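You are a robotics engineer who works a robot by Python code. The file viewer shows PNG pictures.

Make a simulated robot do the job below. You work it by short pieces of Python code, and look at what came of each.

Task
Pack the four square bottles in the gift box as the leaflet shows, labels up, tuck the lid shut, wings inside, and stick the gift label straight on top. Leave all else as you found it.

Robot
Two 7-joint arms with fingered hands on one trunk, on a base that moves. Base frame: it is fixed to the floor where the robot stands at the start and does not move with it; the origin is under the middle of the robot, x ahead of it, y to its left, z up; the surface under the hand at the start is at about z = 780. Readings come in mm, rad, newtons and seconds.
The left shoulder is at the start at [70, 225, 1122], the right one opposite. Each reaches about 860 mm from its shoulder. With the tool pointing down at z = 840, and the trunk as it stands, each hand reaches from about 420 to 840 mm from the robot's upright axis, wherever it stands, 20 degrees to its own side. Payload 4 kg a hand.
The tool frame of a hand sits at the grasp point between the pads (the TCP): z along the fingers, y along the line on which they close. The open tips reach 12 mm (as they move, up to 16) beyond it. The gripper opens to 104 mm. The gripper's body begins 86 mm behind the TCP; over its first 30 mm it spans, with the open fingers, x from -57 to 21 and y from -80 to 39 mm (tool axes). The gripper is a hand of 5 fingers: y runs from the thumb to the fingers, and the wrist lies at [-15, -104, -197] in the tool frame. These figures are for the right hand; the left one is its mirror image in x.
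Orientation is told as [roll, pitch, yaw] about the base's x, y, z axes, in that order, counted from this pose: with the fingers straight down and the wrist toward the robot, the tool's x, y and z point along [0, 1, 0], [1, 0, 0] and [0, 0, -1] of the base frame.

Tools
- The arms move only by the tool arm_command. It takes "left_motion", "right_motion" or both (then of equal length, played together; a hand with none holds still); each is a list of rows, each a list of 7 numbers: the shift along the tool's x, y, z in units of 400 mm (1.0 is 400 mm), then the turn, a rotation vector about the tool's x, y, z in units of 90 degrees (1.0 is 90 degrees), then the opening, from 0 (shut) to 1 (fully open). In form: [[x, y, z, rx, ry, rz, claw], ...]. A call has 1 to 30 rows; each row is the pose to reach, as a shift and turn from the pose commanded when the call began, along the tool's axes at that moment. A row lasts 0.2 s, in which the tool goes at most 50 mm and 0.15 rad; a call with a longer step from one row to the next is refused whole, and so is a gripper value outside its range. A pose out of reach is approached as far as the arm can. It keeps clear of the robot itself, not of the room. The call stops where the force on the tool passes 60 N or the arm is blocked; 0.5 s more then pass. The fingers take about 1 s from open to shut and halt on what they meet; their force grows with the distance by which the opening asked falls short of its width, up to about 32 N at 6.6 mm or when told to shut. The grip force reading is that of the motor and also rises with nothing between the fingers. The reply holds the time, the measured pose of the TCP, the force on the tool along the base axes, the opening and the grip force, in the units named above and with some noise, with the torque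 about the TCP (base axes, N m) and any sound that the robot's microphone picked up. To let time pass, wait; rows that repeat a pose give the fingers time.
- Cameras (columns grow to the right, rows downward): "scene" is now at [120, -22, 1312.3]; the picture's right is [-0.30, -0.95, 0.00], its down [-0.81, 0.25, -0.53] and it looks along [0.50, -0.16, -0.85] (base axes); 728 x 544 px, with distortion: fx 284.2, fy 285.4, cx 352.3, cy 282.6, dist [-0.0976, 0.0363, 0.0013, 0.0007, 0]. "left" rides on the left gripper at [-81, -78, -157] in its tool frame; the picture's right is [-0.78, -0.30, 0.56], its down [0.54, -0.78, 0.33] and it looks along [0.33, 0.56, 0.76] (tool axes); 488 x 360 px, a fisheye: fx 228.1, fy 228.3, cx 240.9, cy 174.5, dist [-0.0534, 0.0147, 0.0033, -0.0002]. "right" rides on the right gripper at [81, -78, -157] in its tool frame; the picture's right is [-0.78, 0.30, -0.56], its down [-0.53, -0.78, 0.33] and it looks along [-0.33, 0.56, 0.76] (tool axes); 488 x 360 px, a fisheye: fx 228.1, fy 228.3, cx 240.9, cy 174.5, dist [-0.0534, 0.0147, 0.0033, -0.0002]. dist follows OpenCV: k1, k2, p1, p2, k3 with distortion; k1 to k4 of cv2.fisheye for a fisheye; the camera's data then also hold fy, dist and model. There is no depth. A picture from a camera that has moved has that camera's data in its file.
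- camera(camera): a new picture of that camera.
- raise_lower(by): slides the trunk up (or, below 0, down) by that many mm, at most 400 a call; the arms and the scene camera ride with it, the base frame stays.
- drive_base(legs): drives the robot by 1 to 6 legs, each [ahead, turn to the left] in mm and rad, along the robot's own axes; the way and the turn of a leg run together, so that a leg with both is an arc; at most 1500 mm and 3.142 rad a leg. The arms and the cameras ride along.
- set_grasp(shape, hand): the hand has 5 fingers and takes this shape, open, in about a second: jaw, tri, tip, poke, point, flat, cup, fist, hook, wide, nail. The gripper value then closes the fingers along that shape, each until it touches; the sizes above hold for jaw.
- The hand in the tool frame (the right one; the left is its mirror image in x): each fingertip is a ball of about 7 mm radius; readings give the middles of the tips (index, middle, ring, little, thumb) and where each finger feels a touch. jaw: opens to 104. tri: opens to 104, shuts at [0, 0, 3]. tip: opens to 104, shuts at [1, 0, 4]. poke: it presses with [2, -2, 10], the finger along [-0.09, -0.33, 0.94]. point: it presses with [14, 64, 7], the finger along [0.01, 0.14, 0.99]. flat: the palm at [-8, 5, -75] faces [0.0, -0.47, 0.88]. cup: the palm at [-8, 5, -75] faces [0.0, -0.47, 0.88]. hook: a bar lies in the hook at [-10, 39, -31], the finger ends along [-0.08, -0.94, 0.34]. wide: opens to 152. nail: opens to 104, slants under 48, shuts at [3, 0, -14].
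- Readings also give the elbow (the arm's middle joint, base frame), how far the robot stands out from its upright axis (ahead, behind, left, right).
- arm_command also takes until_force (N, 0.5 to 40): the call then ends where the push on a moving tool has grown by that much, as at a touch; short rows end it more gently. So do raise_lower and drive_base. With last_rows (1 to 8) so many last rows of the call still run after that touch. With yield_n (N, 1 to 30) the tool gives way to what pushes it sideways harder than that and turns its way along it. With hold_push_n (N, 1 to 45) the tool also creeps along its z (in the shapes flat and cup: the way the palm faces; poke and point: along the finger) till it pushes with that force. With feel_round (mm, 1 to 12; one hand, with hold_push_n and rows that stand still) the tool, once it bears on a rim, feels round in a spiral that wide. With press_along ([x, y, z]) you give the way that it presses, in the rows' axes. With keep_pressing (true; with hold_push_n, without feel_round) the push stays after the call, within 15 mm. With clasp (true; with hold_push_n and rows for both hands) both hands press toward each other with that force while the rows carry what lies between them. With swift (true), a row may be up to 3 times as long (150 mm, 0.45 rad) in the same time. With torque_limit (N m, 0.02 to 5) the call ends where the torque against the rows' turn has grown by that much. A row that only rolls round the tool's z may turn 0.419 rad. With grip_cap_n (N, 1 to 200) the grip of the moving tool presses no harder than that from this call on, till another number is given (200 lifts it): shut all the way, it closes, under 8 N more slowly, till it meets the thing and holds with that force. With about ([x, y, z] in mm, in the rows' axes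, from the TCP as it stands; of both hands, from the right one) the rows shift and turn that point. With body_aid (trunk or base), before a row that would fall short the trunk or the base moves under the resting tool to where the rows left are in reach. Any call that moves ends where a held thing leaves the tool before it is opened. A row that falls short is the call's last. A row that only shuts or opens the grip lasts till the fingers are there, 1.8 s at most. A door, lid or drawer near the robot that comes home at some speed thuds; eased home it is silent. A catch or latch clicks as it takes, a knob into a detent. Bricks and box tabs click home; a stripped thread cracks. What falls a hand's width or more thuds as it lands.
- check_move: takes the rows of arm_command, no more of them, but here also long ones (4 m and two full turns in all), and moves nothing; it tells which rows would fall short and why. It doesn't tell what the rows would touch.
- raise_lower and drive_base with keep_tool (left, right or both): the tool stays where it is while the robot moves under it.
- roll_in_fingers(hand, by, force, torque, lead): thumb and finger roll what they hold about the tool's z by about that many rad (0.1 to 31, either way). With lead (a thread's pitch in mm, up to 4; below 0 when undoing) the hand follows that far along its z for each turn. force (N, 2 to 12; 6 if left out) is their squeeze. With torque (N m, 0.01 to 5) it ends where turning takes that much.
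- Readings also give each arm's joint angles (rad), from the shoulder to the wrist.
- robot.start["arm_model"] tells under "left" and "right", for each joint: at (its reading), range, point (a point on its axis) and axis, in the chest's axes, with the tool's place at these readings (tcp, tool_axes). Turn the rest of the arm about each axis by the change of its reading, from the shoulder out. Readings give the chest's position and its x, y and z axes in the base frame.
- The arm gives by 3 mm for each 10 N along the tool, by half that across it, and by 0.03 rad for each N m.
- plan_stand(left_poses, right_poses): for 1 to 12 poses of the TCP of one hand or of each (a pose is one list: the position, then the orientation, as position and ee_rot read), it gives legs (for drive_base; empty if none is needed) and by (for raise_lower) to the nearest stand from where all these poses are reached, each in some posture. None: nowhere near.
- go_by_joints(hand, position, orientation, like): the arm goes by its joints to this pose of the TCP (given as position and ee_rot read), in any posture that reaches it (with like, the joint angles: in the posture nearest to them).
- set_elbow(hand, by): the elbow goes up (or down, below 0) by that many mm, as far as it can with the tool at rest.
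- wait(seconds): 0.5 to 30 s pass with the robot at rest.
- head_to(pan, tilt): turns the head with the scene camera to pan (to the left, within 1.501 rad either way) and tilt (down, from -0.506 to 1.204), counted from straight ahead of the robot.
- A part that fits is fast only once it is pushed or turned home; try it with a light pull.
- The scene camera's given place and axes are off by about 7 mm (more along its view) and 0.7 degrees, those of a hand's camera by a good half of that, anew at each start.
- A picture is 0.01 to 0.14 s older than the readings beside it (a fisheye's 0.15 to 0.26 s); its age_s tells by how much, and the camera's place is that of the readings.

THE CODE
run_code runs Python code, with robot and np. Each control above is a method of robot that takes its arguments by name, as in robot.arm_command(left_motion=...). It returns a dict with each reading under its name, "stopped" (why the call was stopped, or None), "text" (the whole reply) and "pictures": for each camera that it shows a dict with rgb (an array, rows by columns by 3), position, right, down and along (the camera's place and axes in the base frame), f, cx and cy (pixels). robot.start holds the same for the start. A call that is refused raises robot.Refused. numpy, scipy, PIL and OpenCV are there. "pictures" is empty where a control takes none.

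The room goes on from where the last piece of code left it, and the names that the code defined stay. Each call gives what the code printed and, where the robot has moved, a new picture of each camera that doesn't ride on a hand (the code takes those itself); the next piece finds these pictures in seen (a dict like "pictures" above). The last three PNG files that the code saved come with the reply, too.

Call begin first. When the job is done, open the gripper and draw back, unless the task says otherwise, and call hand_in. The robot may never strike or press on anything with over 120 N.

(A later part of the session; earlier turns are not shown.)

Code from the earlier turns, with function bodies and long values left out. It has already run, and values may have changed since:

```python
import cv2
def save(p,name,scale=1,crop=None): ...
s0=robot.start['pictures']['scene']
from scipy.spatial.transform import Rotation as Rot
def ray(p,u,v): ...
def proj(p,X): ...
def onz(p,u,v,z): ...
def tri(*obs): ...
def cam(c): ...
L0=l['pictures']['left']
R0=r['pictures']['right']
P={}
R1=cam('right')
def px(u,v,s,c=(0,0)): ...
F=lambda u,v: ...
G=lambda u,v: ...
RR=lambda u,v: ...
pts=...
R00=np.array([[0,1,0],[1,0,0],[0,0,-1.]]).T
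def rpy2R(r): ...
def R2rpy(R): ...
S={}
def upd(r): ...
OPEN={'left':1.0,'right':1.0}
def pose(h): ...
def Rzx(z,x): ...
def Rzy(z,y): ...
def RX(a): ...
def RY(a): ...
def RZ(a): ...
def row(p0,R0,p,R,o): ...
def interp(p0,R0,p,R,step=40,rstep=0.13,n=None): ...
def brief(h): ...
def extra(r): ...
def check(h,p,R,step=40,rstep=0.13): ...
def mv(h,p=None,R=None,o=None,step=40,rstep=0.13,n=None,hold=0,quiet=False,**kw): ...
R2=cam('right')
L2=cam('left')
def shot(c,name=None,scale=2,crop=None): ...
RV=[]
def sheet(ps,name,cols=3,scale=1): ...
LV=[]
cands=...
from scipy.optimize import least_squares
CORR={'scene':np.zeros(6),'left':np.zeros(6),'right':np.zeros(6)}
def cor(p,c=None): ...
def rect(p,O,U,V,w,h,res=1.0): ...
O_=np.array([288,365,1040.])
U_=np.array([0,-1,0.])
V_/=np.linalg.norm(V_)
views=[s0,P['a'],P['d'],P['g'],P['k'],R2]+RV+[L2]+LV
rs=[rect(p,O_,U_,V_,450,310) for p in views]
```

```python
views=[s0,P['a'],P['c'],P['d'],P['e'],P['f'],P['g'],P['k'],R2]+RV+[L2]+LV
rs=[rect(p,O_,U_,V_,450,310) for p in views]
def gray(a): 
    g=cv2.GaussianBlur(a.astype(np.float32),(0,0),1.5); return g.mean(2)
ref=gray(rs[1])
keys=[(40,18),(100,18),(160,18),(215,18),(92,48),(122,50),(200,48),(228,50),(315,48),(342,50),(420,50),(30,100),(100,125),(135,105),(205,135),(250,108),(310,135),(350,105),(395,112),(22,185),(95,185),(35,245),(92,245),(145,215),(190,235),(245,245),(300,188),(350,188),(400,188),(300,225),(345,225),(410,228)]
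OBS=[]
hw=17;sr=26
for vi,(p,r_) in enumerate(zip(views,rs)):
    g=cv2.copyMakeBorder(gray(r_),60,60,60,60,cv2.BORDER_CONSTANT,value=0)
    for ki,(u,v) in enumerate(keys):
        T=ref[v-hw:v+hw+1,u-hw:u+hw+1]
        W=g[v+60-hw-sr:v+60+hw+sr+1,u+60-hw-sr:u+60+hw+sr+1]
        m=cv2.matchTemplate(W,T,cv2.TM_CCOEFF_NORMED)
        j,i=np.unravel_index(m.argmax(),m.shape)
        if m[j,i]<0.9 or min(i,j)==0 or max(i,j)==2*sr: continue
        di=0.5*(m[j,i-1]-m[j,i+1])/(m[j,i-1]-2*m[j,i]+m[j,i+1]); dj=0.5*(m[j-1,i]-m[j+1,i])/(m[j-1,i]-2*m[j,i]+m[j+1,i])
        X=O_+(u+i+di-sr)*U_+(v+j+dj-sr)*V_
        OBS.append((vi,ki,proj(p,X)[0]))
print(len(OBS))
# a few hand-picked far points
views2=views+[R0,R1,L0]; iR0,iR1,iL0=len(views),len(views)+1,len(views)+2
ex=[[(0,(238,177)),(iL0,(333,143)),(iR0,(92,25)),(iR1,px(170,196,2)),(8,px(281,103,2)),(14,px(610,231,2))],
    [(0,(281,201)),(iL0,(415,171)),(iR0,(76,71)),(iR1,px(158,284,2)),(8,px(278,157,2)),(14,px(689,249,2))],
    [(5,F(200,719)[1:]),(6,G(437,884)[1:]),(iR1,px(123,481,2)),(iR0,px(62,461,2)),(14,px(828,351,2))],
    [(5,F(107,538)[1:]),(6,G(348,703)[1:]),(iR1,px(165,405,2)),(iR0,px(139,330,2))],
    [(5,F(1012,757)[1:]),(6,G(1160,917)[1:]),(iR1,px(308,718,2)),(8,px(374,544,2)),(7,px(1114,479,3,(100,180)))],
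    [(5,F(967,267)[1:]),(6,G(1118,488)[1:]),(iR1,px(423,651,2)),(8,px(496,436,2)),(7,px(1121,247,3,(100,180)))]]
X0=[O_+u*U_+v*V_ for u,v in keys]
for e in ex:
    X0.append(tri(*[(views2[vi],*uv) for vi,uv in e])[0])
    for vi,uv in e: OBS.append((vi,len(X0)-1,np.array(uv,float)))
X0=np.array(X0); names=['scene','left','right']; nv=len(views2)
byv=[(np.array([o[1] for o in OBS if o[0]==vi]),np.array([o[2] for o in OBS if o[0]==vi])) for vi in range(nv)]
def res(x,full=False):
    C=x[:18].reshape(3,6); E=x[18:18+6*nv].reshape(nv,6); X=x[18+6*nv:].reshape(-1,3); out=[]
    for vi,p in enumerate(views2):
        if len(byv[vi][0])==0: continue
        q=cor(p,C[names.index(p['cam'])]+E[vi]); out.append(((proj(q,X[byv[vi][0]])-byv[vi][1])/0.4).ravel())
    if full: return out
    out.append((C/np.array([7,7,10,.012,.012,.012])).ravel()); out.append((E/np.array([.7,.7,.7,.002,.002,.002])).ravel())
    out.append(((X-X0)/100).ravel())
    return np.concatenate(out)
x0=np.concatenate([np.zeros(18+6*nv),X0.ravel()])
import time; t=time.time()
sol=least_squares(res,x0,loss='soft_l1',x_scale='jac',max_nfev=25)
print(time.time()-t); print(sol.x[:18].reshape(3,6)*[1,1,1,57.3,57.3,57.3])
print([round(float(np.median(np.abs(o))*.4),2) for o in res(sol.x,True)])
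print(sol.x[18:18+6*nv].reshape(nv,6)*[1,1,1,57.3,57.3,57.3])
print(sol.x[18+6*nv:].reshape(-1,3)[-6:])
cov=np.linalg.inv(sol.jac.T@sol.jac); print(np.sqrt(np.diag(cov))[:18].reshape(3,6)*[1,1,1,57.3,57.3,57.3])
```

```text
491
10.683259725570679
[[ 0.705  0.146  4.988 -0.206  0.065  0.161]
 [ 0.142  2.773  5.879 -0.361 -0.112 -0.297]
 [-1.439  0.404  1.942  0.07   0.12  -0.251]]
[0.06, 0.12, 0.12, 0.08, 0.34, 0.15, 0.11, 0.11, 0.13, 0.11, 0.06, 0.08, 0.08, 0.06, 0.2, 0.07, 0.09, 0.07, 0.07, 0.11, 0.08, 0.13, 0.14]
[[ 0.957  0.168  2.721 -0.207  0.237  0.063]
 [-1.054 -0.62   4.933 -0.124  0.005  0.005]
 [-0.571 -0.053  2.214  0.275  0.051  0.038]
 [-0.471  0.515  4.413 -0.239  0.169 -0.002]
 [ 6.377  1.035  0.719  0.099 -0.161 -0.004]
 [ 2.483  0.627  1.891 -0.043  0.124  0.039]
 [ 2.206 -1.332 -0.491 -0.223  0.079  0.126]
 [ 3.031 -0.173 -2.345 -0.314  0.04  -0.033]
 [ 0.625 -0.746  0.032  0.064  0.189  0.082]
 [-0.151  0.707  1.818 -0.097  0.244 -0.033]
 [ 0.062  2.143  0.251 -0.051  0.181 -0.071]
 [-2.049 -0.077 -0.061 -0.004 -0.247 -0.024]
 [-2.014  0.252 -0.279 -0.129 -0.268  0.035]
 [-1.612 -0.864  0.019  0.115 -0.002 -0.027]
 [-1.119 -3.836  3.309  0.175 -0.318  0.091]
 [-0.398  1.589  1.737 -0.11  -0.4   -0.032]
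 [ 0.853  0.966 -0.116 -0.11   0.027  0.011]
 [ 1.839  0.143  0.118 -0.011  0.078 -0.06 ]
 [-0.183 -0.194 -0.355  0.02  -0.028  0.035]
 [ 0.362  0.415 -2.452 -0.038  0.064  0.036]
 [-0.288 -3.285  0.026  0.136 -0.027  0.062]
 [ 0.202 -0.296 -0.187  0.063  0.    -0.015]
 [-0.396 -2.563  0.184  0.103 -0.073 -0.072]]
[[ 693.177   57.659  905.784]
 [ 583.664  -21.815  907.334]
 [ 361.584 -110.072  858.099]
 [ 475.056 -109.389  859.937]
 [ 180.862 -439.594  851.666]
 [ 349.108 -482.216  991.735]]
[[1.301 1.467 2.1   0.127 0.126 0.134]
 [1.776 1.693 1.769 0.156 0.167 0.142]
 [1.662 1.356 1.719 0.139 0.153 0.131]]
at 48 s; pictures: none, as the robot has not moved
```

```python
def fit(intr,sigE=1.0,plane=True):
    def res(x,full=False):
        C=x[:18].reshape(3,6); I=x[18:27].reshape(3,3); B=x[27:30]; E=x[30:30+6*nv].reshape(nv,6); X=x[30+6*nv:].reshape(-1,3); out=[]
        for vi,p in enumerate(views2):
            if len(byv[vi][0])==0: continue
            k=names.index(p['cam']); q=cor(p,C[k]+E[vi])
            q['f']=q['f']*(1+I[k,0]); q['fy']=q['fy']*(1+I[k,0]); q['cx']+=I[k,1]; q['cy']+=I[k,2]
            if 7<=vi<iR0: q['position']=q['position']+[B[0],B[1],0]
            out.append(((proj(q,X[byv[vi][0]])-byv[vi][1])/0.4).ravel())
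        if full: return out
        out.append((C/np.array([7,7,10,.012,.012,.012])).ravel()); out.append((E/np.array([.7,.7,.7,.002,.002,.002])/sigE).ravel())
        out.append((I/np.array([.02,3,3])/intr).ravel()); out.append(B/5)
        out.append(((X-X0)/100).ravel())
        return np.concatenate(out)
    x0=np.concatenate([np.zeros(30+6*nv),X0.ravel()])
    sol=least_squares(res,x0,loss='soft_l1',x_scale='jac',max_nfev=25)
    print('cost',sol.cost); print(sol.x[:18].reshape(3,6)*[1,1,1,57.3,57.3,57.3]); print(sol.x[18:27].reshape(3,3),sol.x[27:30])
    print([round(float(np.median(np.abs(o))*.4),2) for o in res(sol.x,True)])
    print(np.abs(sol.x[30:30+6*nv].reshape(nv,6)*[1,1,1,57.3,57.3,57.3]).mean(0))
    return sol
sol1=fit(1); print(sol1.x[30:30+6*nv].reshape(nv,6)*[1,1,1,57.3,57.3,57.3]); print(sol1.x[30+6*nv:].reshape(-1,3)[-6:])
```

```text
cost 1159.370447992525
[[ 2.934 -0.283 11.405 -0.576  0.069  0.4  ]
 [ 3.122 -2.743  8.883 -0.273 -0.199 -0.118]
 [-4.091 -0.666  5.72  -0.035  0.404 -0.065]]
[[ 0.006 -1.11  -0.081]
 [ 0.007 -0.164  0.19 ]
 [-0.001  0.4    0.171]] [ 0.895 -0.869  0.   ]
[0.08, 0.07, 0.18, 0.06, 0.14, 0.12, 0.08, 0.05, 0.08, 0.1, 0.06, 0.06, 0.06, 0.06, 0.15, 0.05, 0.09, 0.07, 0.06, 0.07, 0.08, 0.25, 0.09]
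[0.362 0.366 0.334 0.055 0.054 0.035]
[[-0.173 -0.196 -0.363  0.019  0.07   0.023]
 [ 0.361  0.01  -0.888  0.002 -0.055 -0.02 ]
 [-0.458 -0.125 -0.054 -0.038  0.066  0.01 ]
 [ 0.314 -0.147 -1.2    0.038  0.02  -0.022]
 [ 1.537 -0.593 -0.42   0.084 -0.179 -0.052]
 [-0.152 -0.338 -0.067  0.014  0.054 -0.012]
 [ 0.186  0.172  0.407 -0.051 -0.017  0.039]
 [-0.159 -0.047 -0.475 -0.04  -0.037  0.042]
 [-0.399  0.073  0.003 -0.019 -0.055  0.049]
 [-0.322  0.204  0.084 -0.016 -0.073 -0.028]
 [ 0.569 -0.169 -0.026  0.052  0.145  0.   ]
 [-0.316 -0.085 -0.031  0.032 -0.069 -0.031]
 [ 0.128  0.671 -0.121 -0.115  0.009 -0.058]
 [ 0.611 -0.422 -0.387  0.144  0.037  0.031]
 [ 0.344  2.52  -0.254  0.04   0.044 -0.065]
 [ 0.325  0.342 -0.833 -0.034  0.063 -0.022]
 [-0.188  0.082 -0.651  0.005 -0.009 -0.013]
 [-0.574  0.586 -0.312 -0.2   -0.094  0.002]
 [-0.433 -0.361  0.091  0.045 -0.05   0.055]
 [ 0.304 -0.386  0.558  0.083  0.047  0.02 ]
 [ 0.204 -0.13   0.057  0.018  0.024  0.098]
 [-0.265  0.448  0.372 -0.092  0.019 -0.047]
 [-0.012  0.322 -0.024 -0.09   0.001  0.059]]
[[ 695.843   55.811  900.107]
 [ 585.955  -23.487  901.629]
 [ 361.428 -111.772  854.883]
 [ 475.824 -110.891  854.268]
 [ 181.578 -436.545  849.372]
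 [ 349.354 -481.449  985.606]]
at 48 s; pictures: none, as the robot has not moved
```

```python
def mkres(intr):
    def res(x,full=False):
        C=x[:18].reshape(3,6); I=x[18:27].reshape(3,3); B=x[27:30]; E=x[30:30+6*nv].reshape(nv,6); X=x[30+6*nv:].reshape(-1,3); out=[]
        for vi,p in enumerate(views2):
            k=names.index(p['cam']); q=cor(p,C[k]+E[vi])
            q['f']=q['f']*(1+I[k,0]); q['fy']=q['fy']*(1+I[k,0]); q['cx']+=I[k,1]; q['cy']+=I[k,2]
            if 7<=vi<iR0: q['position']=q['position']+[B[0],B[1],0]
            out.append(((proj(q,X[byv[vi][0]])-byv[vi][1])/0.3).ravel())
        if full: return out
        out.append((C/np.array([7,7,10,.012,.012,.012])).ravel()); out.append((E/np.array([.7,.7,.7,.002,.002,.002])).ravel())
        out.append((I/np.array([.02,3,3])/intr).ravel()); out.append(B/3)
        out.append(((X-X0)/100).ravel())
        return np.concatenate(out)
    return res
o=mkres(1)(sol1.x,True)
for vi in range(nv):
    e=np.linalg.norm(o[vi].reshape(-1,2),axis=1)*.3; k=e<(1.0)
    if (~k).any(): print(vi,byv[vi][0][~k],e[~k])
    byv[vi]=(byv[vi][0][k],byv[vi][1][k])
for intr in (1,0.01):
    x=sol1.x.copy(); x[18:27]*=intr
    sol=least_squares(mkres(intr),x,method='lm',x_scale='jac',max_nfev=4000)
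    print('cost',sol.cost); print(sol.x[:18].reshape(3,6)*[1,1,1,57.3,57.3,57.3]); print(sol.x[18:27].reshape(3,3),sol.x[27:30]); print(sol.x[30+6*nv:].reshape(-1,3)[-6:])
    cov=np.linalg.inv(sol.jac.T@sol.jac); print(np.sqrt(np.diag(cov))[:18].reshape(3,6)*[1,1,1,57.3,57.3,57.3])
```

```text
0 [0] [65.154]
1 [0 1] [11.305  3.826]
2 [ 0  1 12] [20.078  6.732 24.939]
4 [ 1  4  6 13 22] [24.521 21.288  1.147  1.693 29.434]
5 [ 0  1 11 19 21] [ 2.516 65.67  14.925  7.503  3.335]
6 [0 1] [2.893 1.987]
8 [ 4 20] [3.919 5.76 ]
9 [ 1  4 13 24] [18.899  3.941  2.442  8.377]
10 [ 1  2  4 11] [1.602 6.178 3.816 4.306]
18 [12] [16.657]
21 [34] [1.512]
cost 72.85714191421312
[[ 3.464 -0.839 12.292 -0.55   0.215  0.467]
 [ 2.705 -2.273  8.898 -0.25  -0.201 -0.068]
 [-3.355 -0.863  5.537 -0.125  0.422 -0.003]]
[[ 0.    -0.205 -0.272]
 [ 0.005 -0.195  0.002]
 [-0.002  0.521 -0.037]] [ 0.605 -0.275  0.   ]
[[ 696.218   55.579  900.383]
 [ 586.105  -23.677  902.051]
 [ 361.693 -111.881  855.106]
 [ 475.863 -111.181  855.002]
 [ 180.066 -437.322  850.144]
 [ 348.174 -482.332  987.185]]
[[0.922 1.077 1.278 0.103 0.102 0.095]
 [1.191 0.928 1.596 0.232 0.228 0.101]
 [1.13  0.926 1.329 0.203 0.199 0.102]]
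cost 75.01118207260632
[[ 3.644 -0.692 12.149 -0.578  0.245  0.454]
 [ 3.517 -2.072 10.738 -0.221 -0.26  -0.073]
 [-3.01  -0.657  4.843 -0.107  0.233 -0.026]]
[[ 0.    -0.001 -0.   ]
 [ 0.     0.     0.   ]
 [-0.     0.001 -0.   ]] [ 0.656 -0.345  0.   ]
[[ 696.027   55.381  900.804]
 [ 586.001  -23.757  902.383]
 [ 361.535 -112.046  855.527]
 [ 475.652 -111.276  855.526]
 [ 180.111 -437.64   850.251]
 [ 348.136 -482.295  987.585]]
[[0.749 0.918 1.12  0.071 0.087 0.092]
 [1.07  0.907 1.074 0.106 0.11  0.092]
 [1.036 0.891 1.031 0.102 0.091 0.088]]
at 48 s; pictures: none, as the robot has not moved
```

```python
for k,nm in enumerate(names): CORR[nm]=sol.x[:18].reshape(3,6)[k].copy()
_ray,_proj=ray,proj
def ray(p,u,v): return _ray(cor(p),u,v)
def proj(p,X): return _proj(cor(p),X)
def top(p,x0,x1,y0,y1,z,res=0.25,grid=10):
    """top view: picture up = +x, left = +y"""
    im=rect(cor(p),[x1,y1,z],[0,-1,0],[-1,0,0],y1-y0,x1-x0,res).copy()
    if grid:
        for x in np.arange(np.ceil(x0/grid)*grid,x1,grid):
            v=int(round((x1-x)/res)); cv2.line(im,(0,v),(8,v),(0,255,255),1)
            if x%(2*grid)==0: cv2.putText(im,str(int(x)),(10,v+4),0,0.4,(0,255,255),1)
            for y in np.arange(np.ceil(y0/grid)*grid,y1,grid):
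                im[min(v,im.shape[0]-1),min(int(round((y1-y)/res)),im.shape[1]-1)]=(0,255,255)
        for y in np.arange(np.ceil(y0/grid)*grid,y1,grid):
            u=int(round((y1-y)/res)); cv2.line(im,(u,0),(u,8),(0,255,255),1)
            if y%(2*grid)==0: cv2.putText(im,str(int(y)),(u-16,20),0,0.4,(0,255,255),1)
    return im
def draw(p,segs=(),pts=(),scale=3,crop=None,col=(0,255,255)):
    a=p['rgb']; c=crop or (0,0,a.shape[1],a.shape[0]); a=a[c[1]:c[3],c[0]:c[2]]
    im=cv2.resize(np.ascontiguousarray(a).astype(np.uint8),None,fx=scale,fy=scale,interpolation=cv2.INTER_CUBIC)
    tf=lambda q:(q-np.array(c[:2])+.5)*scale-.5
    for s in segs:
        s=np.array(s,float); L=np.vstack([np.linspace(s[i],s[i+1],8) for i in range(len(s)-1)])
        cv2.polylines(im,[np.clip(np.round(tf(proj(p,L))*16),-1e6,1e6).astype(np.int32)],False,col,1,cv2.LINE_AA,4)
    for X in pts:
        q=tf(proj(p,X))[0]; cv2.circle(im,(int(round(q[0])),int(round(q[1]))),3,(0,255,0),-1)
    return im
def tips(h): 
    p,R=pose(h); return p+np.array(S[h+'_fingertips'])@R.T
for k,v in pts.items(): print(k,*tri(*v))
a=shot('right'); b=shot('left')
sheet([draw(a,pts=tips('right'),scale=4,crop=(180,110,380,330)),draw(b,pts=tips('left'),scale=4,crop=(110,110,310,330))],'t.png',2)
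sheet([top(p,160,370,-460,-140,850,0.4) for p in (P['f'],R1,RV[0],P['k'])],'t850.png',2)
sheet([top(p,160,370,-460,-140,798,0.4) for p in (P['f'],R1,RV[0],P['k'])],'t800.png',2)
```

```text
FLtop [ 180.325 -170.56   848.589] [0.8, 1.2, 1.9]
FRtop [ 180.568 -438.302  848.638] [0.3, 0.5, 0.8]
BLtop [ 328.741 -164.33   888.552] [5.3, 5.3, 9.2]
BRtop [ 327.56  -409.798  894.529] [8.3, 6.3, 10.1]
FLbot [ 182.501 -174.519  762.854] [0.0, 0.0]
lidL [ 350.191 -183.026 1012.817] [1.5, 1.5]
lidR [ 349.861 -426.114 1014.401] [0.3, 0.3]
wingL [ 349.182 -122.56   987.087] [0.3, 0.5, 0.4]
wingR [ 348.805 -482.437  986.922] [0.5, 0.9, 0.4]
flapR [ 350.919 -409.717 1072.034] [0.8, 0.8]
trayBL [ 339.01  -194.827  800.645] [0.6, 0.6]
trayBR [ 340.084 -416.595  795.746] [0.0, 0.0]
trayFR [ 200.788 -408.091  804.954] [0.3, 0.3]
trayFL [ 200.418 -193.326  806.059] [0.4, 0.4]
dispBR [ 501.278 -130.944  854.186] [0.6, 0.9, 0.4]
labBR [ 476.285 -110.873  854.797] [0.4, 0.7, 0.4]
labFR [ 362.74  -110.838  853.719] [0.6, 2.0, 2.6]
labFL [366.359 -33.917 844.332] [2.0, 2.0]
labBL [471.854 -34.449 863.728] [0.9, 0.9]
leafTR [ 285.298  -78.684 1027.707] [0.1, 0.1]
tabBR [ 767.086 -781.143  777.893] [1.0, 1.0]
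at 48 s; pictures: t.png, t850.png, t800.png
```

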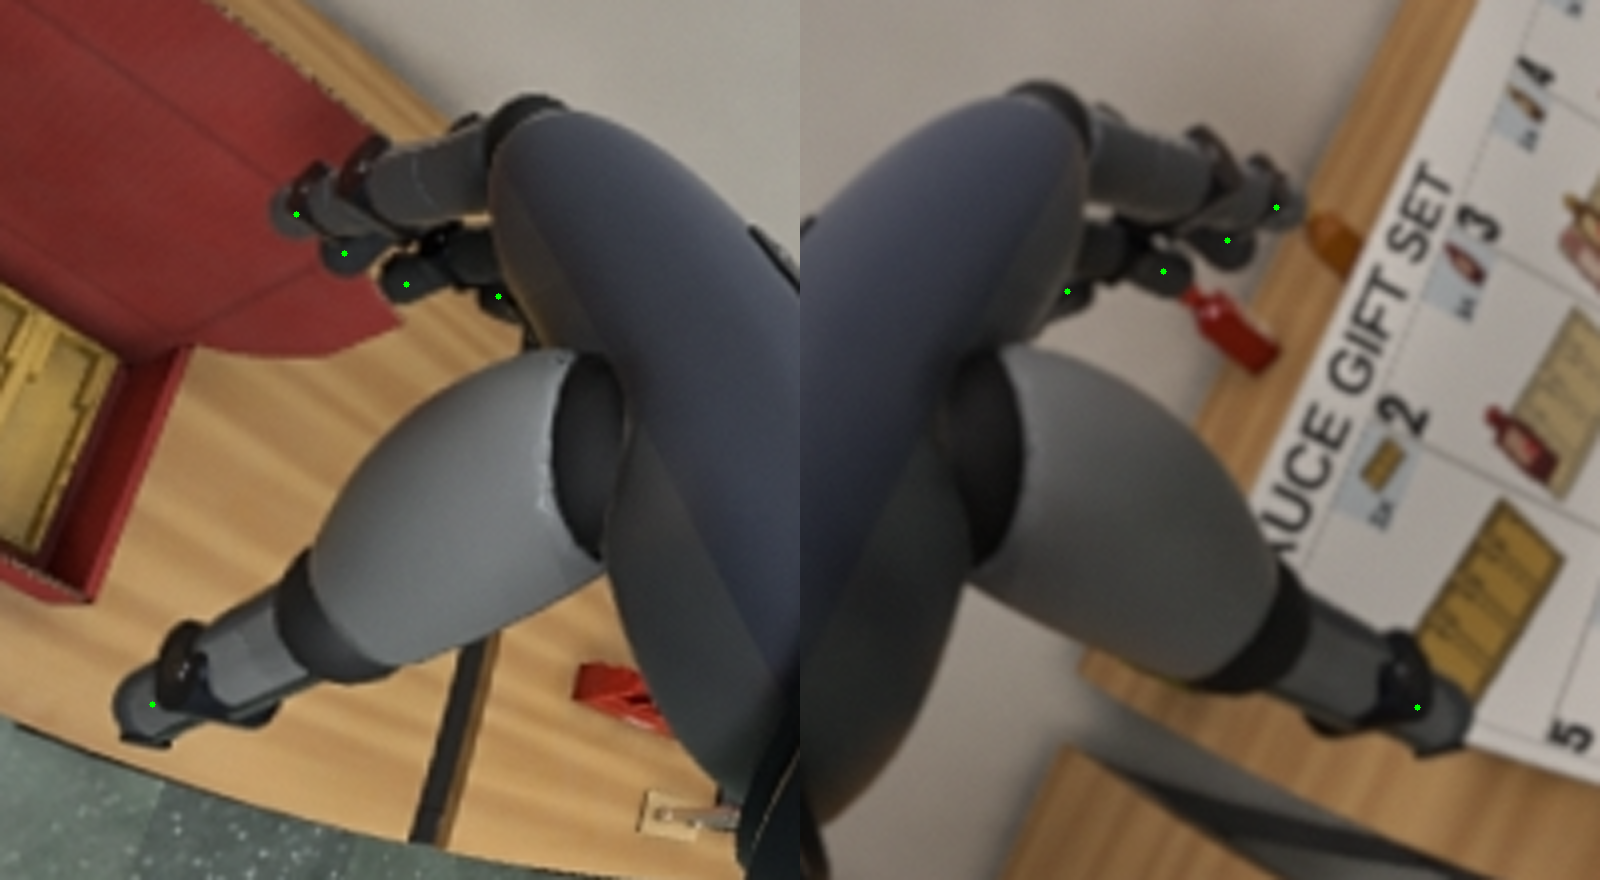

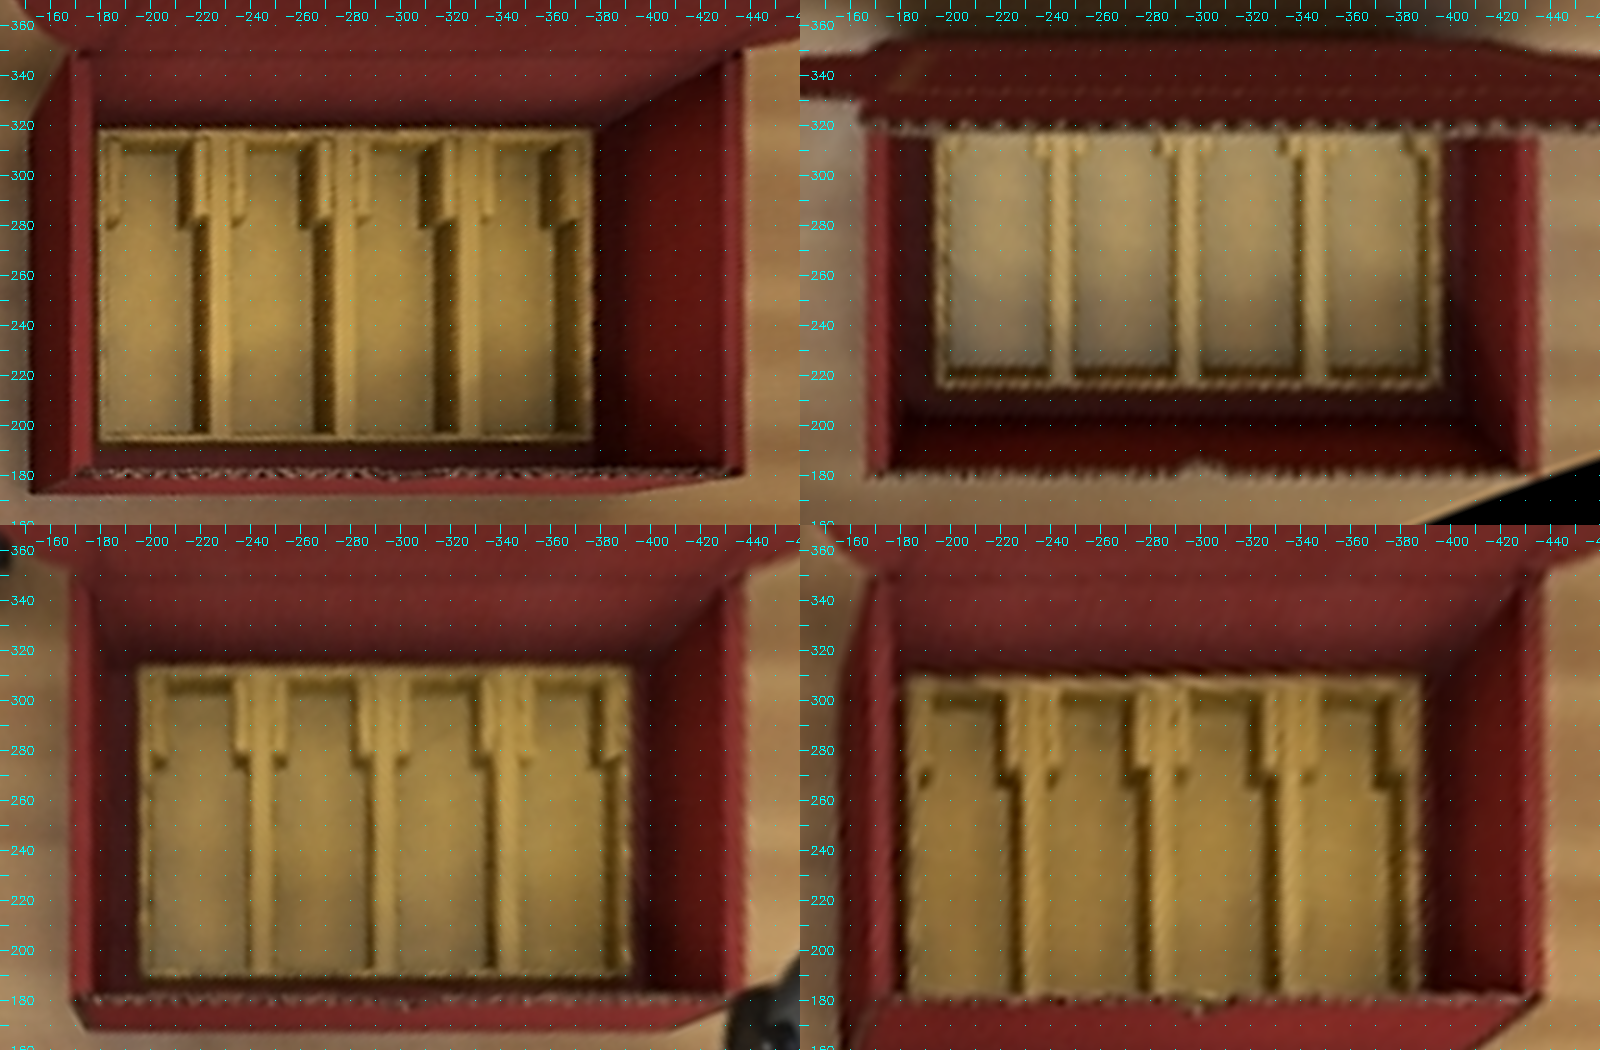

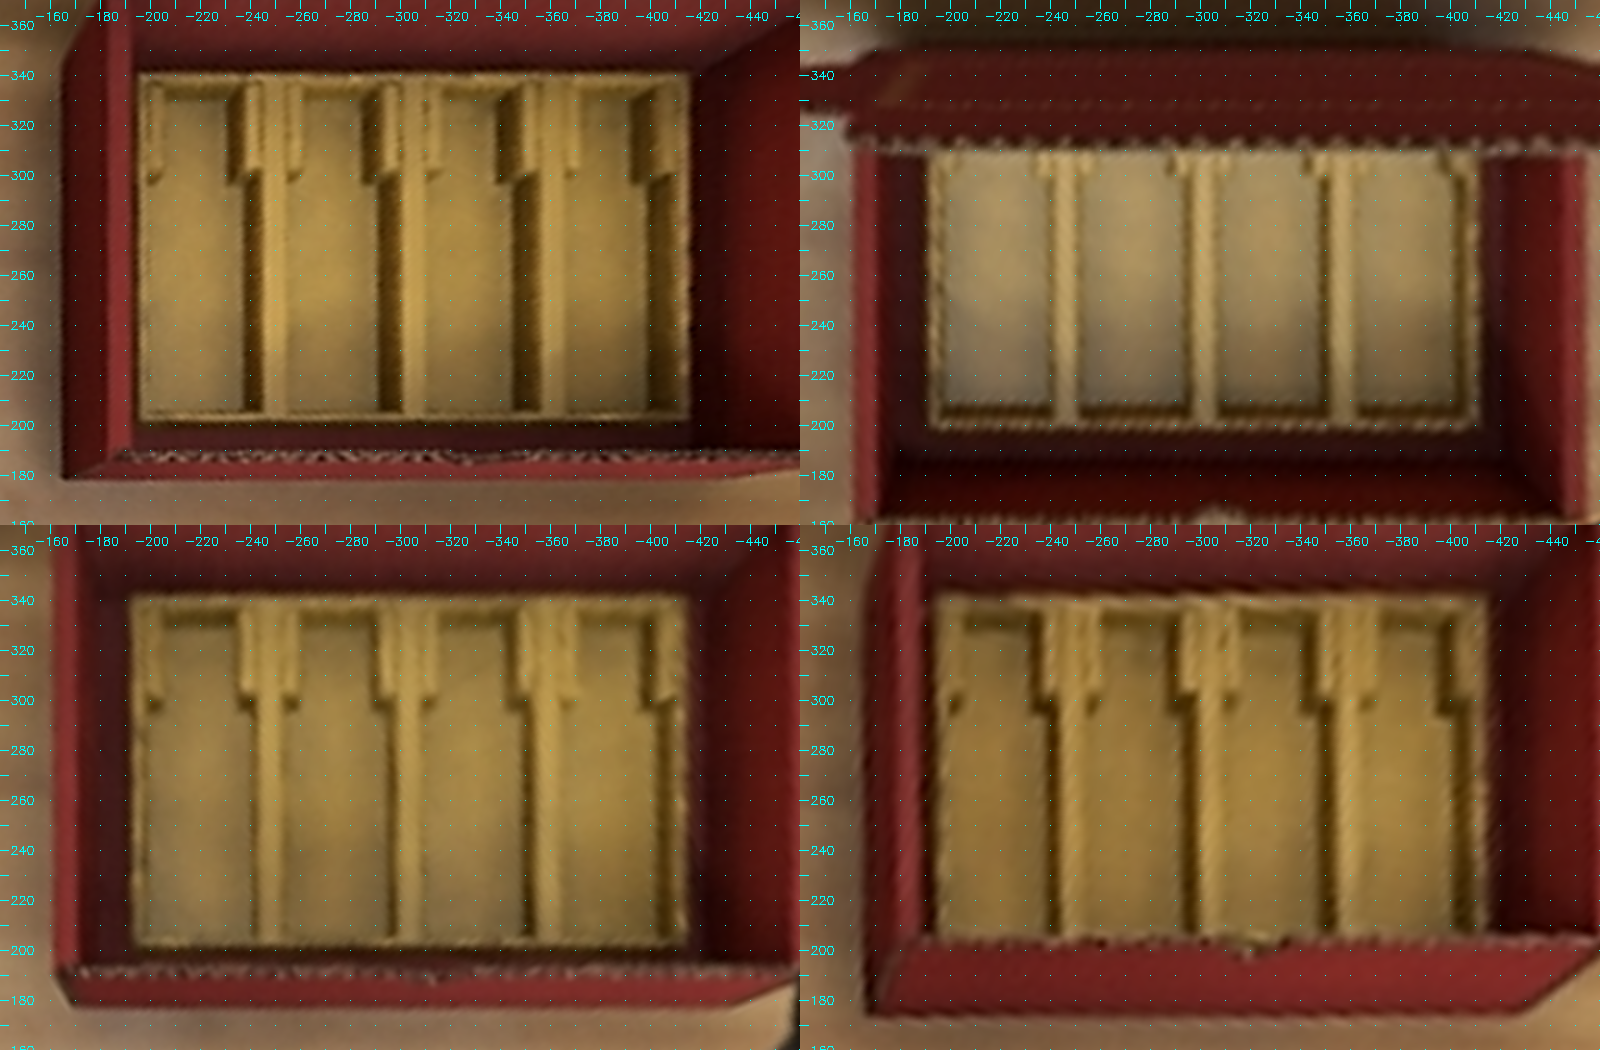

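```python
def zoom(p,X,half=30,scale=6,segs=(),pts=()):
    q=proj(p,X)[0]; u,v=int(round(q[0])),int(round(q[1]))
    pp=dict(cor(p)); pp['rgb']=cv2.copyMakeBorder(np.ascontiguousarray(p['rgb']).astype(np.uint8),200,200,200,200,cv2.BORDER_CONSTANT); pp['cx']+=200; pp['cy']+=200
    u=int(np.clip(u,-150,p['rgb'].shape[1]+150)); v=int(np.clip(v,-150,p['rgb'].shape[0]+150))
    im=draw(pp,segs,pts,scale,(u-half+200,v-half+200,u+half+200,v+half+200))
    cv2.putText(im,f'{u-half},{v-half}',(3,12),0,0.45,(255,255,255),1)
    return im
print(tri((s0,88,247),(L0,204,285),(L2,*px(479,386,2)),(R2,*px(133,62,2))))
print(tri((R0,242,298),(R1,183,283),(L2,*px(938,193,2))))
ims=[]
for X in ([696,55,840],[586,-24,840],[583,360,840]):
    for p in (s0,P['a'],P['c'],L0,R0): ims.append(zoom(p,X,35,5))
sheet(ims,'b.png',5)
for nm,o in dict(tabFL=(P['k'],*px(205,779,3,(100,180))),tabFR=(P['k'],*px(1415,512,3,(100,180))),tabBL=(P['k'],*px(301,240,3,(100,180))),tabBR=(P['k'],*px(1123,124,3,(100,180))),leafBL=(P['k'],*px(288,716,3,(100,180))),leafBR=(P['k'],*px(755,639,3,(100,180))),leaffoot=(R2,*px(193,335,2))).items(): print(nm,onz(*o,780))
```

```text
(array([589.786, 356.335, 901.577]), [0.9, 3.2, 1.7, 4.0])
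(array([ 419.601, -417.392,  907.549]), [1.8, 2.0, 0.9])
tabFL [101.222 413.643 780.   ]
tabFR [ 102.823 -775.757  780.   ]
tabBL [766.093 416.424 780.   ]
tabBR [ 765.194 -780.364  780.   ]
leafBL [141.587 347.962 780.   ]
leafBR [129.745 -74.479 780.   ]
leaffoot [319.284 -75.21  780.   ]
at 48 s; pictures: b.png
```

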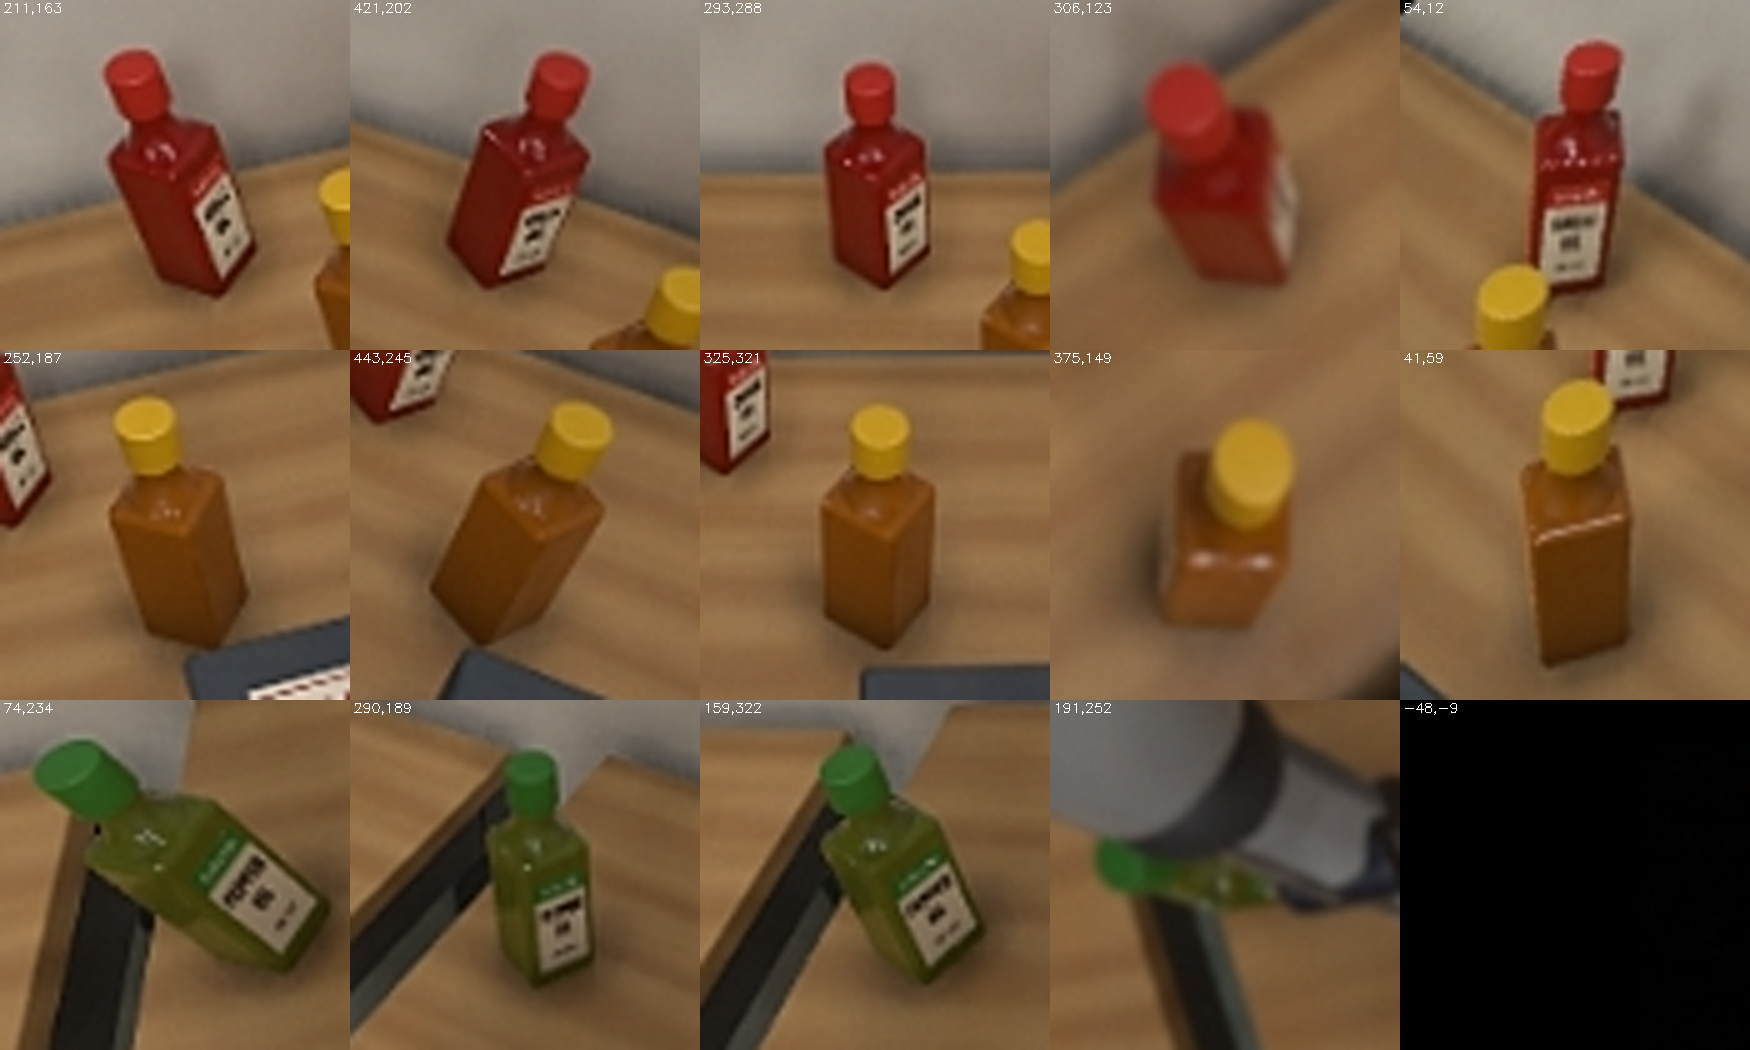

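```python
ZT=780.
def bcorners(c,yaw,a,z): 
    return np.array([[c[0],c[1],z]]*4)+ (np.array([[1,1,0],[1,-1,0],[-1,-1,0],[-1,1,0.]])*a/2)@RZ(yaw).T
def bwire(c,yaw,a=38,hs=82,H=123,z0=None):
    z0=ZT if z0 is None else z0
    lo=bcorners(c,yaw,a,z0); hi=bcorners(c,yaw,a,z0+hs)
    t=np.linspace(0,2*np.pi,17); cap=np.stack([c[0]+12.5*np.cos(t),c[1]+12.5*np.sin(t),0*t+z0+H],1)
    return [np.vstack([lo,lo[:1]]),np.vstack([hi,hi[:1]]),cap]+[[lo[i],hi[i]] for i in range(4)]
def fitb(obs,c0,yaw0):
    def res(x):
        lo=bcorners(x,x[2],x[3],x[5]); hi=bcorners(x,x[2],x[3],x[4]); out=[]
        for p,org,his,los,cap in obs:
            for L,X in ((his,hi),(los,lo),([cap] if cap else [],[[x[0],x[1],x[6]]])):
                for uv in L:
                    d=proj(p,X)-px(*uv,5,org); out+=list(d[np.linalg.norm(d,axis=1).argmin()])
        return np.array(out)
    s=least_squares(res,[c0[0],c0[1],yaw0,38,862,780,902]); print(s.x,np.abs(s.fun).mean()); return s.x
fitb([(s0,(211,163),[(110,160),(165,183),(218,125)],[(158,275),(217,296),(257,247)],(132,68)),
 (P['c'],(293,288),[(125,150),(184,175),(229,140)],[(133,255),(185,290),(229,256)],(170,78)),
 (R0,(54,12),[(135,165),(222,158)],[(205,288)],(193,60)),(L0,(306,123),[(105,212),(215,215),(222,112)],[(150,280),(238,284)],(135,100))],(696,55),50)
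fitb([(s0,(252,187),[(110,165),(177,190),(222,130)],[(148,280),(215,299),(248,243)],(146,70)),
 (P['c'],(325,321),[(121,160),(185,188),(235,138)],[(125,265),(187,299),(232,250)],(180,77)),
 (R0,(41,59),[(135,190),(229,162),(122,120)],[(145,314),(230,289)],(177,58)),(L0,(375,149),[(127,210),(236,212),(132,103)],[(113,274),(207,277)],(202,110))],(586,-24),50)
fitb([(s0,(74,234),[(87,160),(155,178),(216,100)],[(289,275),(331,212)],(73,65)),
 (P['c'],(159,322),[(122,130),(166,168),(232,112)],[(226,284),(287,230)],(151,67)),
 (P['a'],(290,189),[(138,125),(175,168),(237,130)],[(152,250),(187,287),(245,253)],(180,68))],(589,356),50)
```

```text
[693.655  55.611  50.622  37.096 862.905 785.85  905.245] 0.4455818309377492
[586.232 -23.366  54.133  35.92  860.048 782.804 902.792] 0.42542150136329254
[600.798 363.596  60.527  36.636 853.603 770.522 893.154] 0.591382942202789
at 48 s; pictures: none, as the robot has not moved
```

```python
AM=robot.start['arm_model']
def fk(h,q):
    m=AM[h]; R=np.eye(3); t=np.zeros(3); pts=[]; axs=[]
    for i in range(7):
        a=np.array(m['axis'][i]); a=a/np.linalg.norm(a); p=np.array(m['point'][i])
        pts.append(R@p+t); axs.append(R@a)
        th=q[i]-m['at'][i]; K=np.array([[0,-a[2],a[1]],[a[2],0,-a[0]],[-a[1],a[0],0]])
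        Ri=np.eye(3)+np.sin(th)*K+(1-np.cos(th))*K@K
        t=R@(p-Ri@p)+t; R=R@Ri
    return R@np.array(m['tcp'])+t, R@np.array(m['tool_axes']).T, np.array(pts), np.array(axs)
def chest(): return np.array(S['chest position']), np.array(S['chest axes']).T
def ik1(h,p,R,q0,ch,it=60):
    c,C=ch; p=C.T@(np.array(p)-c); R=C.T@R; rg=np.array(AM[h]['range']); q=np.array(q0,float)
    for _ in range(it):
        a,A,pts,axs=fk(h,q); e=np.concatenate([(p-a)/200,Rot.from_matrix(R@A.T).as_rotvec()])
        if np.linalg.norm(e)<2e-3: return q,pts@C.T+c
        J=np.vstack([np.cross(axs,a-pts).T/200,axs.T])
        dq=J.T@np.linalg.solve(J@J.T+0.01*np.eye(6),e); dq*=min(1,0.5/np.abs(dq).max())
        q=np.clip(q+dq,rg[:,0]+.02,rg[:,1]-.02)
    return None
def iks(h,p,R,ch=None,n=40,top=4,show=True):
    ch=ch or chest(); rg=np.array(AM[h]['range']); out=[]; rs=np.random.RandomState(0)
    for _ in range(n):
        s=ik1(h,p,R,rg[:,0]+(rg[:,1]-rg[:,0])*rs.rand(7),ch)
        if s is not None: out.append((float(np.minimum(s[0]-rg[:,0],rg[:,1]-s[0]).min()),s[0],s[1]))
    out.sort(key=lambda o:-o[0])
    if show:
        print(len(out),'solutions')
        for m,q,pts in out[:top]: print('  ',round(m,2),q.round(2),'elbow',pts[3].round())
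    return out
a,A,_,_=fk('right',S['right_joint angles']); c,C=chest(); print(C@a+c,S['right_position'])
CH=lambda x,y,z,hd=0:(np.array([x,y,z],float),RZ(hd))
RB=RZ(90)@R00
for z in (1122,1250):
    print('B',z); iks('right',[245,-303,810],RB,CH(-280,0,z))
    print('edge',z); iks('right',[170,-540,820],Rzx([1,0,0],[0,0,-1]),CH(-280,0,z))
    print('A',z); iks('right',[245,-303,810],RZ(-90)@R00,CH(-280,0,z))
```

```text
[ 170.036 -328.875 1149.253] [169.0, -330.1, 1149.2]
B 1122
20 solutions
   0.77 [ 1.19  1.02 -1.36  1.39 -1.1   1.24  1.77] elbow [ -34. -497. 1057.]
   0.72 [ 1.09  1.01 -1.2   1.39 -1.18  1.29  1.8 ] elbow [ -37. -494. 1040.]
   0.59 [ 0.89  0.94 -0.88  1.39  1.8  -1.42 -1.3 ] elbow [ -41. -483. 1003.]
   0.45 [ 0.75  0.84 -0.6   1.39  1.63 -1.56 -1.28] elbow [ -43. -464.  967.]
edge 1122
19 solutions
   0.78 [-0.29  1.45 -0.59  1.26  0.63  1.23 -0.95] elbow [-208. -551. 1070.]
   0.72 [ 0.42  1.5  -1.41  1.26  0.76  1.28 -1.01] elbow [-189. -553. 1084.]
   0.71 [ 0.64  1.5  -1.65  1.27  0.79  1.29 -1.03] elbow [-186. -553. 1086.]
   0.62 [-0.53  1.07  0.21  1.27 -0.09  1.12 -0.52] elbow [-271. -517.  979.]
A 1122
18 solutions
   0.37 [ 1.72  0.66 -2.14  1.69 -1.84  1.63 -0.52] elbow [  59. -414. 1152.]
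   0.12 [ 1.4   0.75 -1.69  1.69  1.05 -1.89  2.51] elbow [  41. -435. 1077.]
   0.11 [ 1.91  0.52 -2.45  1.69 -1.66  1.41 -0.48] elbow [  71. -378. 1205.]
   0.1 [ 0.53 -0.3   0.21  1.69 -1.08 -1.86  1.02] elbow [ -34. -131.  858.]
B 1250
22 solutions
   0.85 [ 1.18  0.88 -1.72  1.15 -0.87  0.99  1.46] elbow [  -4. -467. 1161.]
   0.82 [ 0.98  0.88 -1.37  1.15  2.04 -1.1  -1.6 ] elbow [ -20. -467. 1128.]
   0.76 [ 0.77  0.82 -0.97  1.15 -1.36  1.25  1.6 ] elbow [ -36. -455. 1089.]
   0.67 [ 1.27  0.87 -1.9   1.15 -0.73  0.94  1.4 ] elbow [   6. -465. 1177.]
edge 1250
17 solutions
   0.61 [ 0.01  0.93 -0.42  0.67 -0.01  1.4  -0.75] elbow [-190. -484. 1045.]
   0.61 [-0.01  0.9  -0.33  0.67 -0.09  1.4  -0.72] elbow [-193. -480. 1040.]
   0.6 [-0.03  0.85 -0.17  0.67 -0.24  1.41 -0.67] elbow [-196. -472. 1030.]
   0.59 [-0.03  0.82 -0.07  0.67 -0.35  1.42 -0.63] elbow [-198. -465. 1024.]
A 1250
23 solutions
   0.32 [ 1.49  0.53 -2.25  1.46 -1.93  1.41 -0.45] elbow [  81. -378. 1213.]
   0.26 [ 0.36 -0.11  0.05  1.46  2.36  1.75 -1.75] elbow [ -75. -190.  950.]
   0.19 [ 0.36 -0.01 -0.07  1.46 -0.65 -1.82  1.47] elbow [ -74. -220.  949.]
   0.16 [ 0.87  0.63 -1.26  1.46  0.58 -1.85  2.35] elbow [   6. -403. 1075.]
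at 48 s; pictures: none, as the robot has not moved
```

```python
def gj(h,p,R,like=None):
    kw={} if like is None else dict(like=[float(x) for x in like])
    r=upd(robot.go_by_joints(hand=h,position=[float(x) for x in p],orientation=[float(x) for x in R2rpy(R)],**kw)); extra(r); brief(h); print('  q',S[h+'_joint angles'],'elbow',S[h+'_elbow']); return r
def grip(h,mm,n=2,**kw):
    OPEN[h]=float(np.clip(mm/104,0,1))
    r=upd(robot.arm_command(**{h+'_motion':[[0,0,0,0,0,0,OPEN[h]]]*n},**kw)); extra(r); brief(h); print('  tips',S[h+'_fingertips']); return r
mv('left',[150,330,1300],R00)
mv('right',[150,-250,1330],R00)
o=iks('right',[140,-60,1400],RB)
```

```text
>> left hand out of reach, approached as far as the arm can: row 7 (row 7: joint 2, 7 at its end (1 is at the shoulder); short by 13.0 mm and 0.087 rad)
  >> left joints allow a turn about the tool's z of: [6.283, 0.0]
left pos [147.7, 326.4, 1268.4] rpy [-0.035, -0.075, -0.206] F [0.2, 0.0, 0.0] gap 103.7 grip 0.1 stop None
  >> right joints allow a turn about the tool's z of: [5.411, -0.698]
right pos [149.5, -248.7, 1328.3] rpy [-0.003, 0.001, -0.004] F [-0.6, 0.1, 0.0] gap 103.7 grip 0.1 stop None
11 solutions
   0.45 [ 2.34  0.69 -1.85  1.78 -0.62  1.13  2.55] elbow [ -14. -421. 1552.]
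   0.29 [ 2.65  0.56 -2.28  1.78 -0.24  1.    2.24] elbow [ -61. -387. 1618.]
   0.17 [ 1.86  0.68 -1.22  1.78 -1.    1.41  2.83] elbow [  46. -418. 1455.]
   0.16 [ 1.45  0.4  -0.61  1.79  1.79 -1.85 -0.12] elbow [  99. -344. 1350.]
at 54 s; pictures: scene
```

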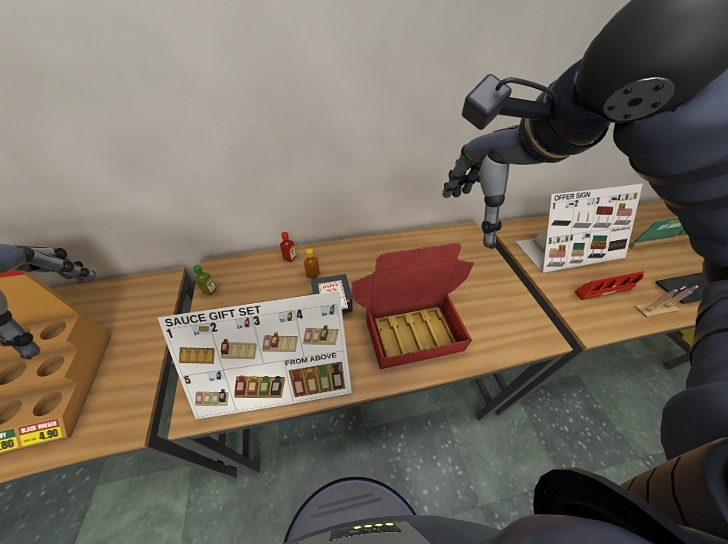

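```python
print(S['left_joint angles'],S['left_elbow'])
gj('left',[230,330,1300],R00,like=AM['left']['at'])
Rp=Rzx([0.45,0.8,0.37],[-0.64,0,0.77])
o=iks('right',[70,-10,1300],Rp)
gj('right',[70,-10,1300],Rp,like=o[0][1])
def profile(p,h,x=0,res=0.3):
    c,R=pose(h); im=rect(cor(p),c+R@np.array([x,-90,-130]),R[:,1],R[:,2],180,160,res).copy()
    for y in range(-80,90,10):
        for z in range(-120,30,10):
            cv2.circle(im,(int((y+90)/res),int((z+130)/res)),1,(0,255,255) if y and z else (255,0,0),-1)
    for t in S[h+'_fingertips']: cv2.circle(im,(int((t[1]+90)/res),int((t[2]+130)/res)),int(7/res),(0,255,0),1)
    return im
ims=[]
for sh in ('jaw','tri','tip'):
    upd(robot.set_grasp(shape=sh,hand='right'))
    grip('right',38); ims.append(profile(shot('scene'),'right'))
    grip('right',60); ims.append(profile(shot('scene'),'right'))
sheet([ims[i] for i in (0,2,4,1,3,5)],'prof.png',3)
```

```text
[0.066, 2.559, -0.326, 2.295, -0.63, 0.161, 3.021] [-208.8, 411.1, 1644.7]
left pos [230.1, 328.9, 1299.4] rpy [0.003, 0.003, -0.003] F [-0.3, 0.3, 0.4] gap 103.7 grip 0.1 stop None
  q [1.199, 1.159, -0.693, 2.009, 1.218, -1.63, 0.663] elbow [-71.8, 521.2, 1336.3]
15 solutions
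   0.14 [ 0.76  0.67 -1.77  2.38  1.53  1.43 -0.14] elbow [ -23. -414. 1173.]
   0.14 [-0.23  0.38 -0.78  2.38  0.99  0.52  0.19] elbow [-265. -335. 1066.]
   0.14 [-0.57 -0.12 -0.43  2.38 -0.69  0.39  1.76] elbow [-369. -178. 1089.]
   0.14 [ 0.61  0.68 -1.62  2.38  1.49  1.3  -0.14] elbow [ -54. -418. 1152.]
Traceback (most recent call last):
  File "code20", line 6, in <module>
    gj('right',[70,-10,1300],Rp,like=o[0][1])
    ~~^^^^^^^^^^^^^^^^^^^^^^^^^^^^^^^^^^^^^^^
  File "code19", line 4, in gj
    r=upd(robot.go_by_joints(hand=h,position=[float(x) for x in p],orientation=[float(x) for x in R2rpy(R)],**kw)); extra(r); brief(h); print('  q',S[h+'_joint angles'],'elbow',S[h+'_elbow']); return r
          ~~~~~~~~~~~~~~~~~~^^^^^^^^^^^^^^^^^^^^^^^^^^^^^^^^^^^^^^^^^^^^^^^^^^^^^^^^^^^^^^^^^^^^^^^^^^^^^^^^^^^^^
Refused: it found no way there; nothing moved
at 57 s; pictures: scene
```

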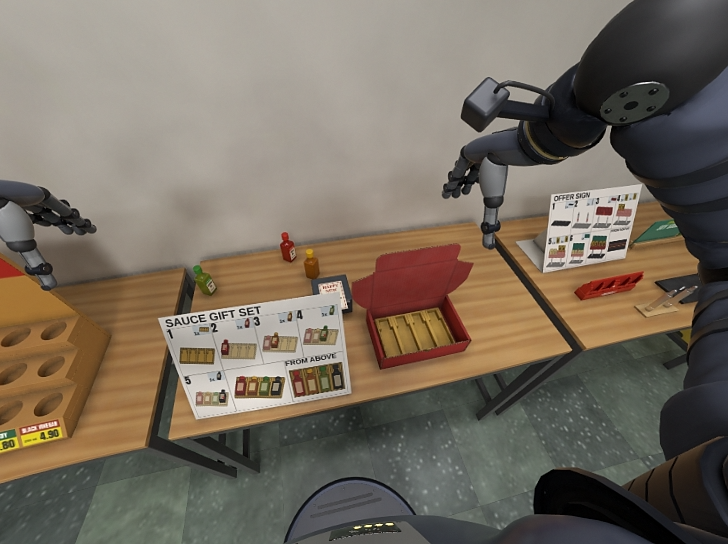

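```python
def profile(p,h,x=0,res=0.3):
    c,R=pose(h); im=rect(cor(p),c+R@np.array([x,-90,-130]),R[:,1],R[:,2],180,160,res).copy()
    for y in range(-80,90,10):
        for z in range(-120,30,10):
            cv2.circle(im,(int((y+90)/res),int((z+130)/res)),1,(0,255,255) if y and z else (255,0,0),-1)
    for t in S[h+'_fingertips']: cv2.circle(im,(int((t[1]+90)/res),int((t[2]+130)/res)),int(7/res),(0,255,0),1)
    return im
Rp=Rzx([0.45,0.7,0.55],[-0.77,0,0.64]); pp=[150,-10,1330]
print(check('right',pp,Rp)); o=iks('right',pp,Rp)
try: gj('right',pp,Rp)
except Exception as e: print(e)
```

```text
right hand would fall short: row 5, 6, 7, 8, 9, 10, 11, 12, 13, 14, 15, 16, 17 (row 5: joint 4 at its end (1 is at the shoulder); short by 16.0 mm and 0.14 rad; another posture of the arm reaches the last pose; with body_aid the robot looks for a place from which the rows are in reach)
right fingertips at the last pose, as now bent (base frame): [[173.0, -50.0, 1370.0], [187.0, -50.0, 1360.0], [198.0, -53.0, 1347.0], [200.0, -65.0, 1326.0], [125.0, 32.0, 1302.0]]
19 solutions
   0.41 [ 0.16  0.33 -0.86  2.1   1.05  0.8   0.24] elbow [-143. -318. 1062.]
   0.41 [ 0.98  0.55 -1.75  2.1   1.58  1.59  0.03] elbow [  34. -380. 1208.]
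   0.41 [ 0.56  0.53 -1.3   2.1   1.38  1.21  0.06] elbow [ -45. -375. 1127.]
   0.41 [ 0.09  0.26 -0.77  2.1   0.94  0.71  0.32] elbow [-164. -298. 1053.]
it found no way there; nothing moved
at 57 s; pictures: scene
```

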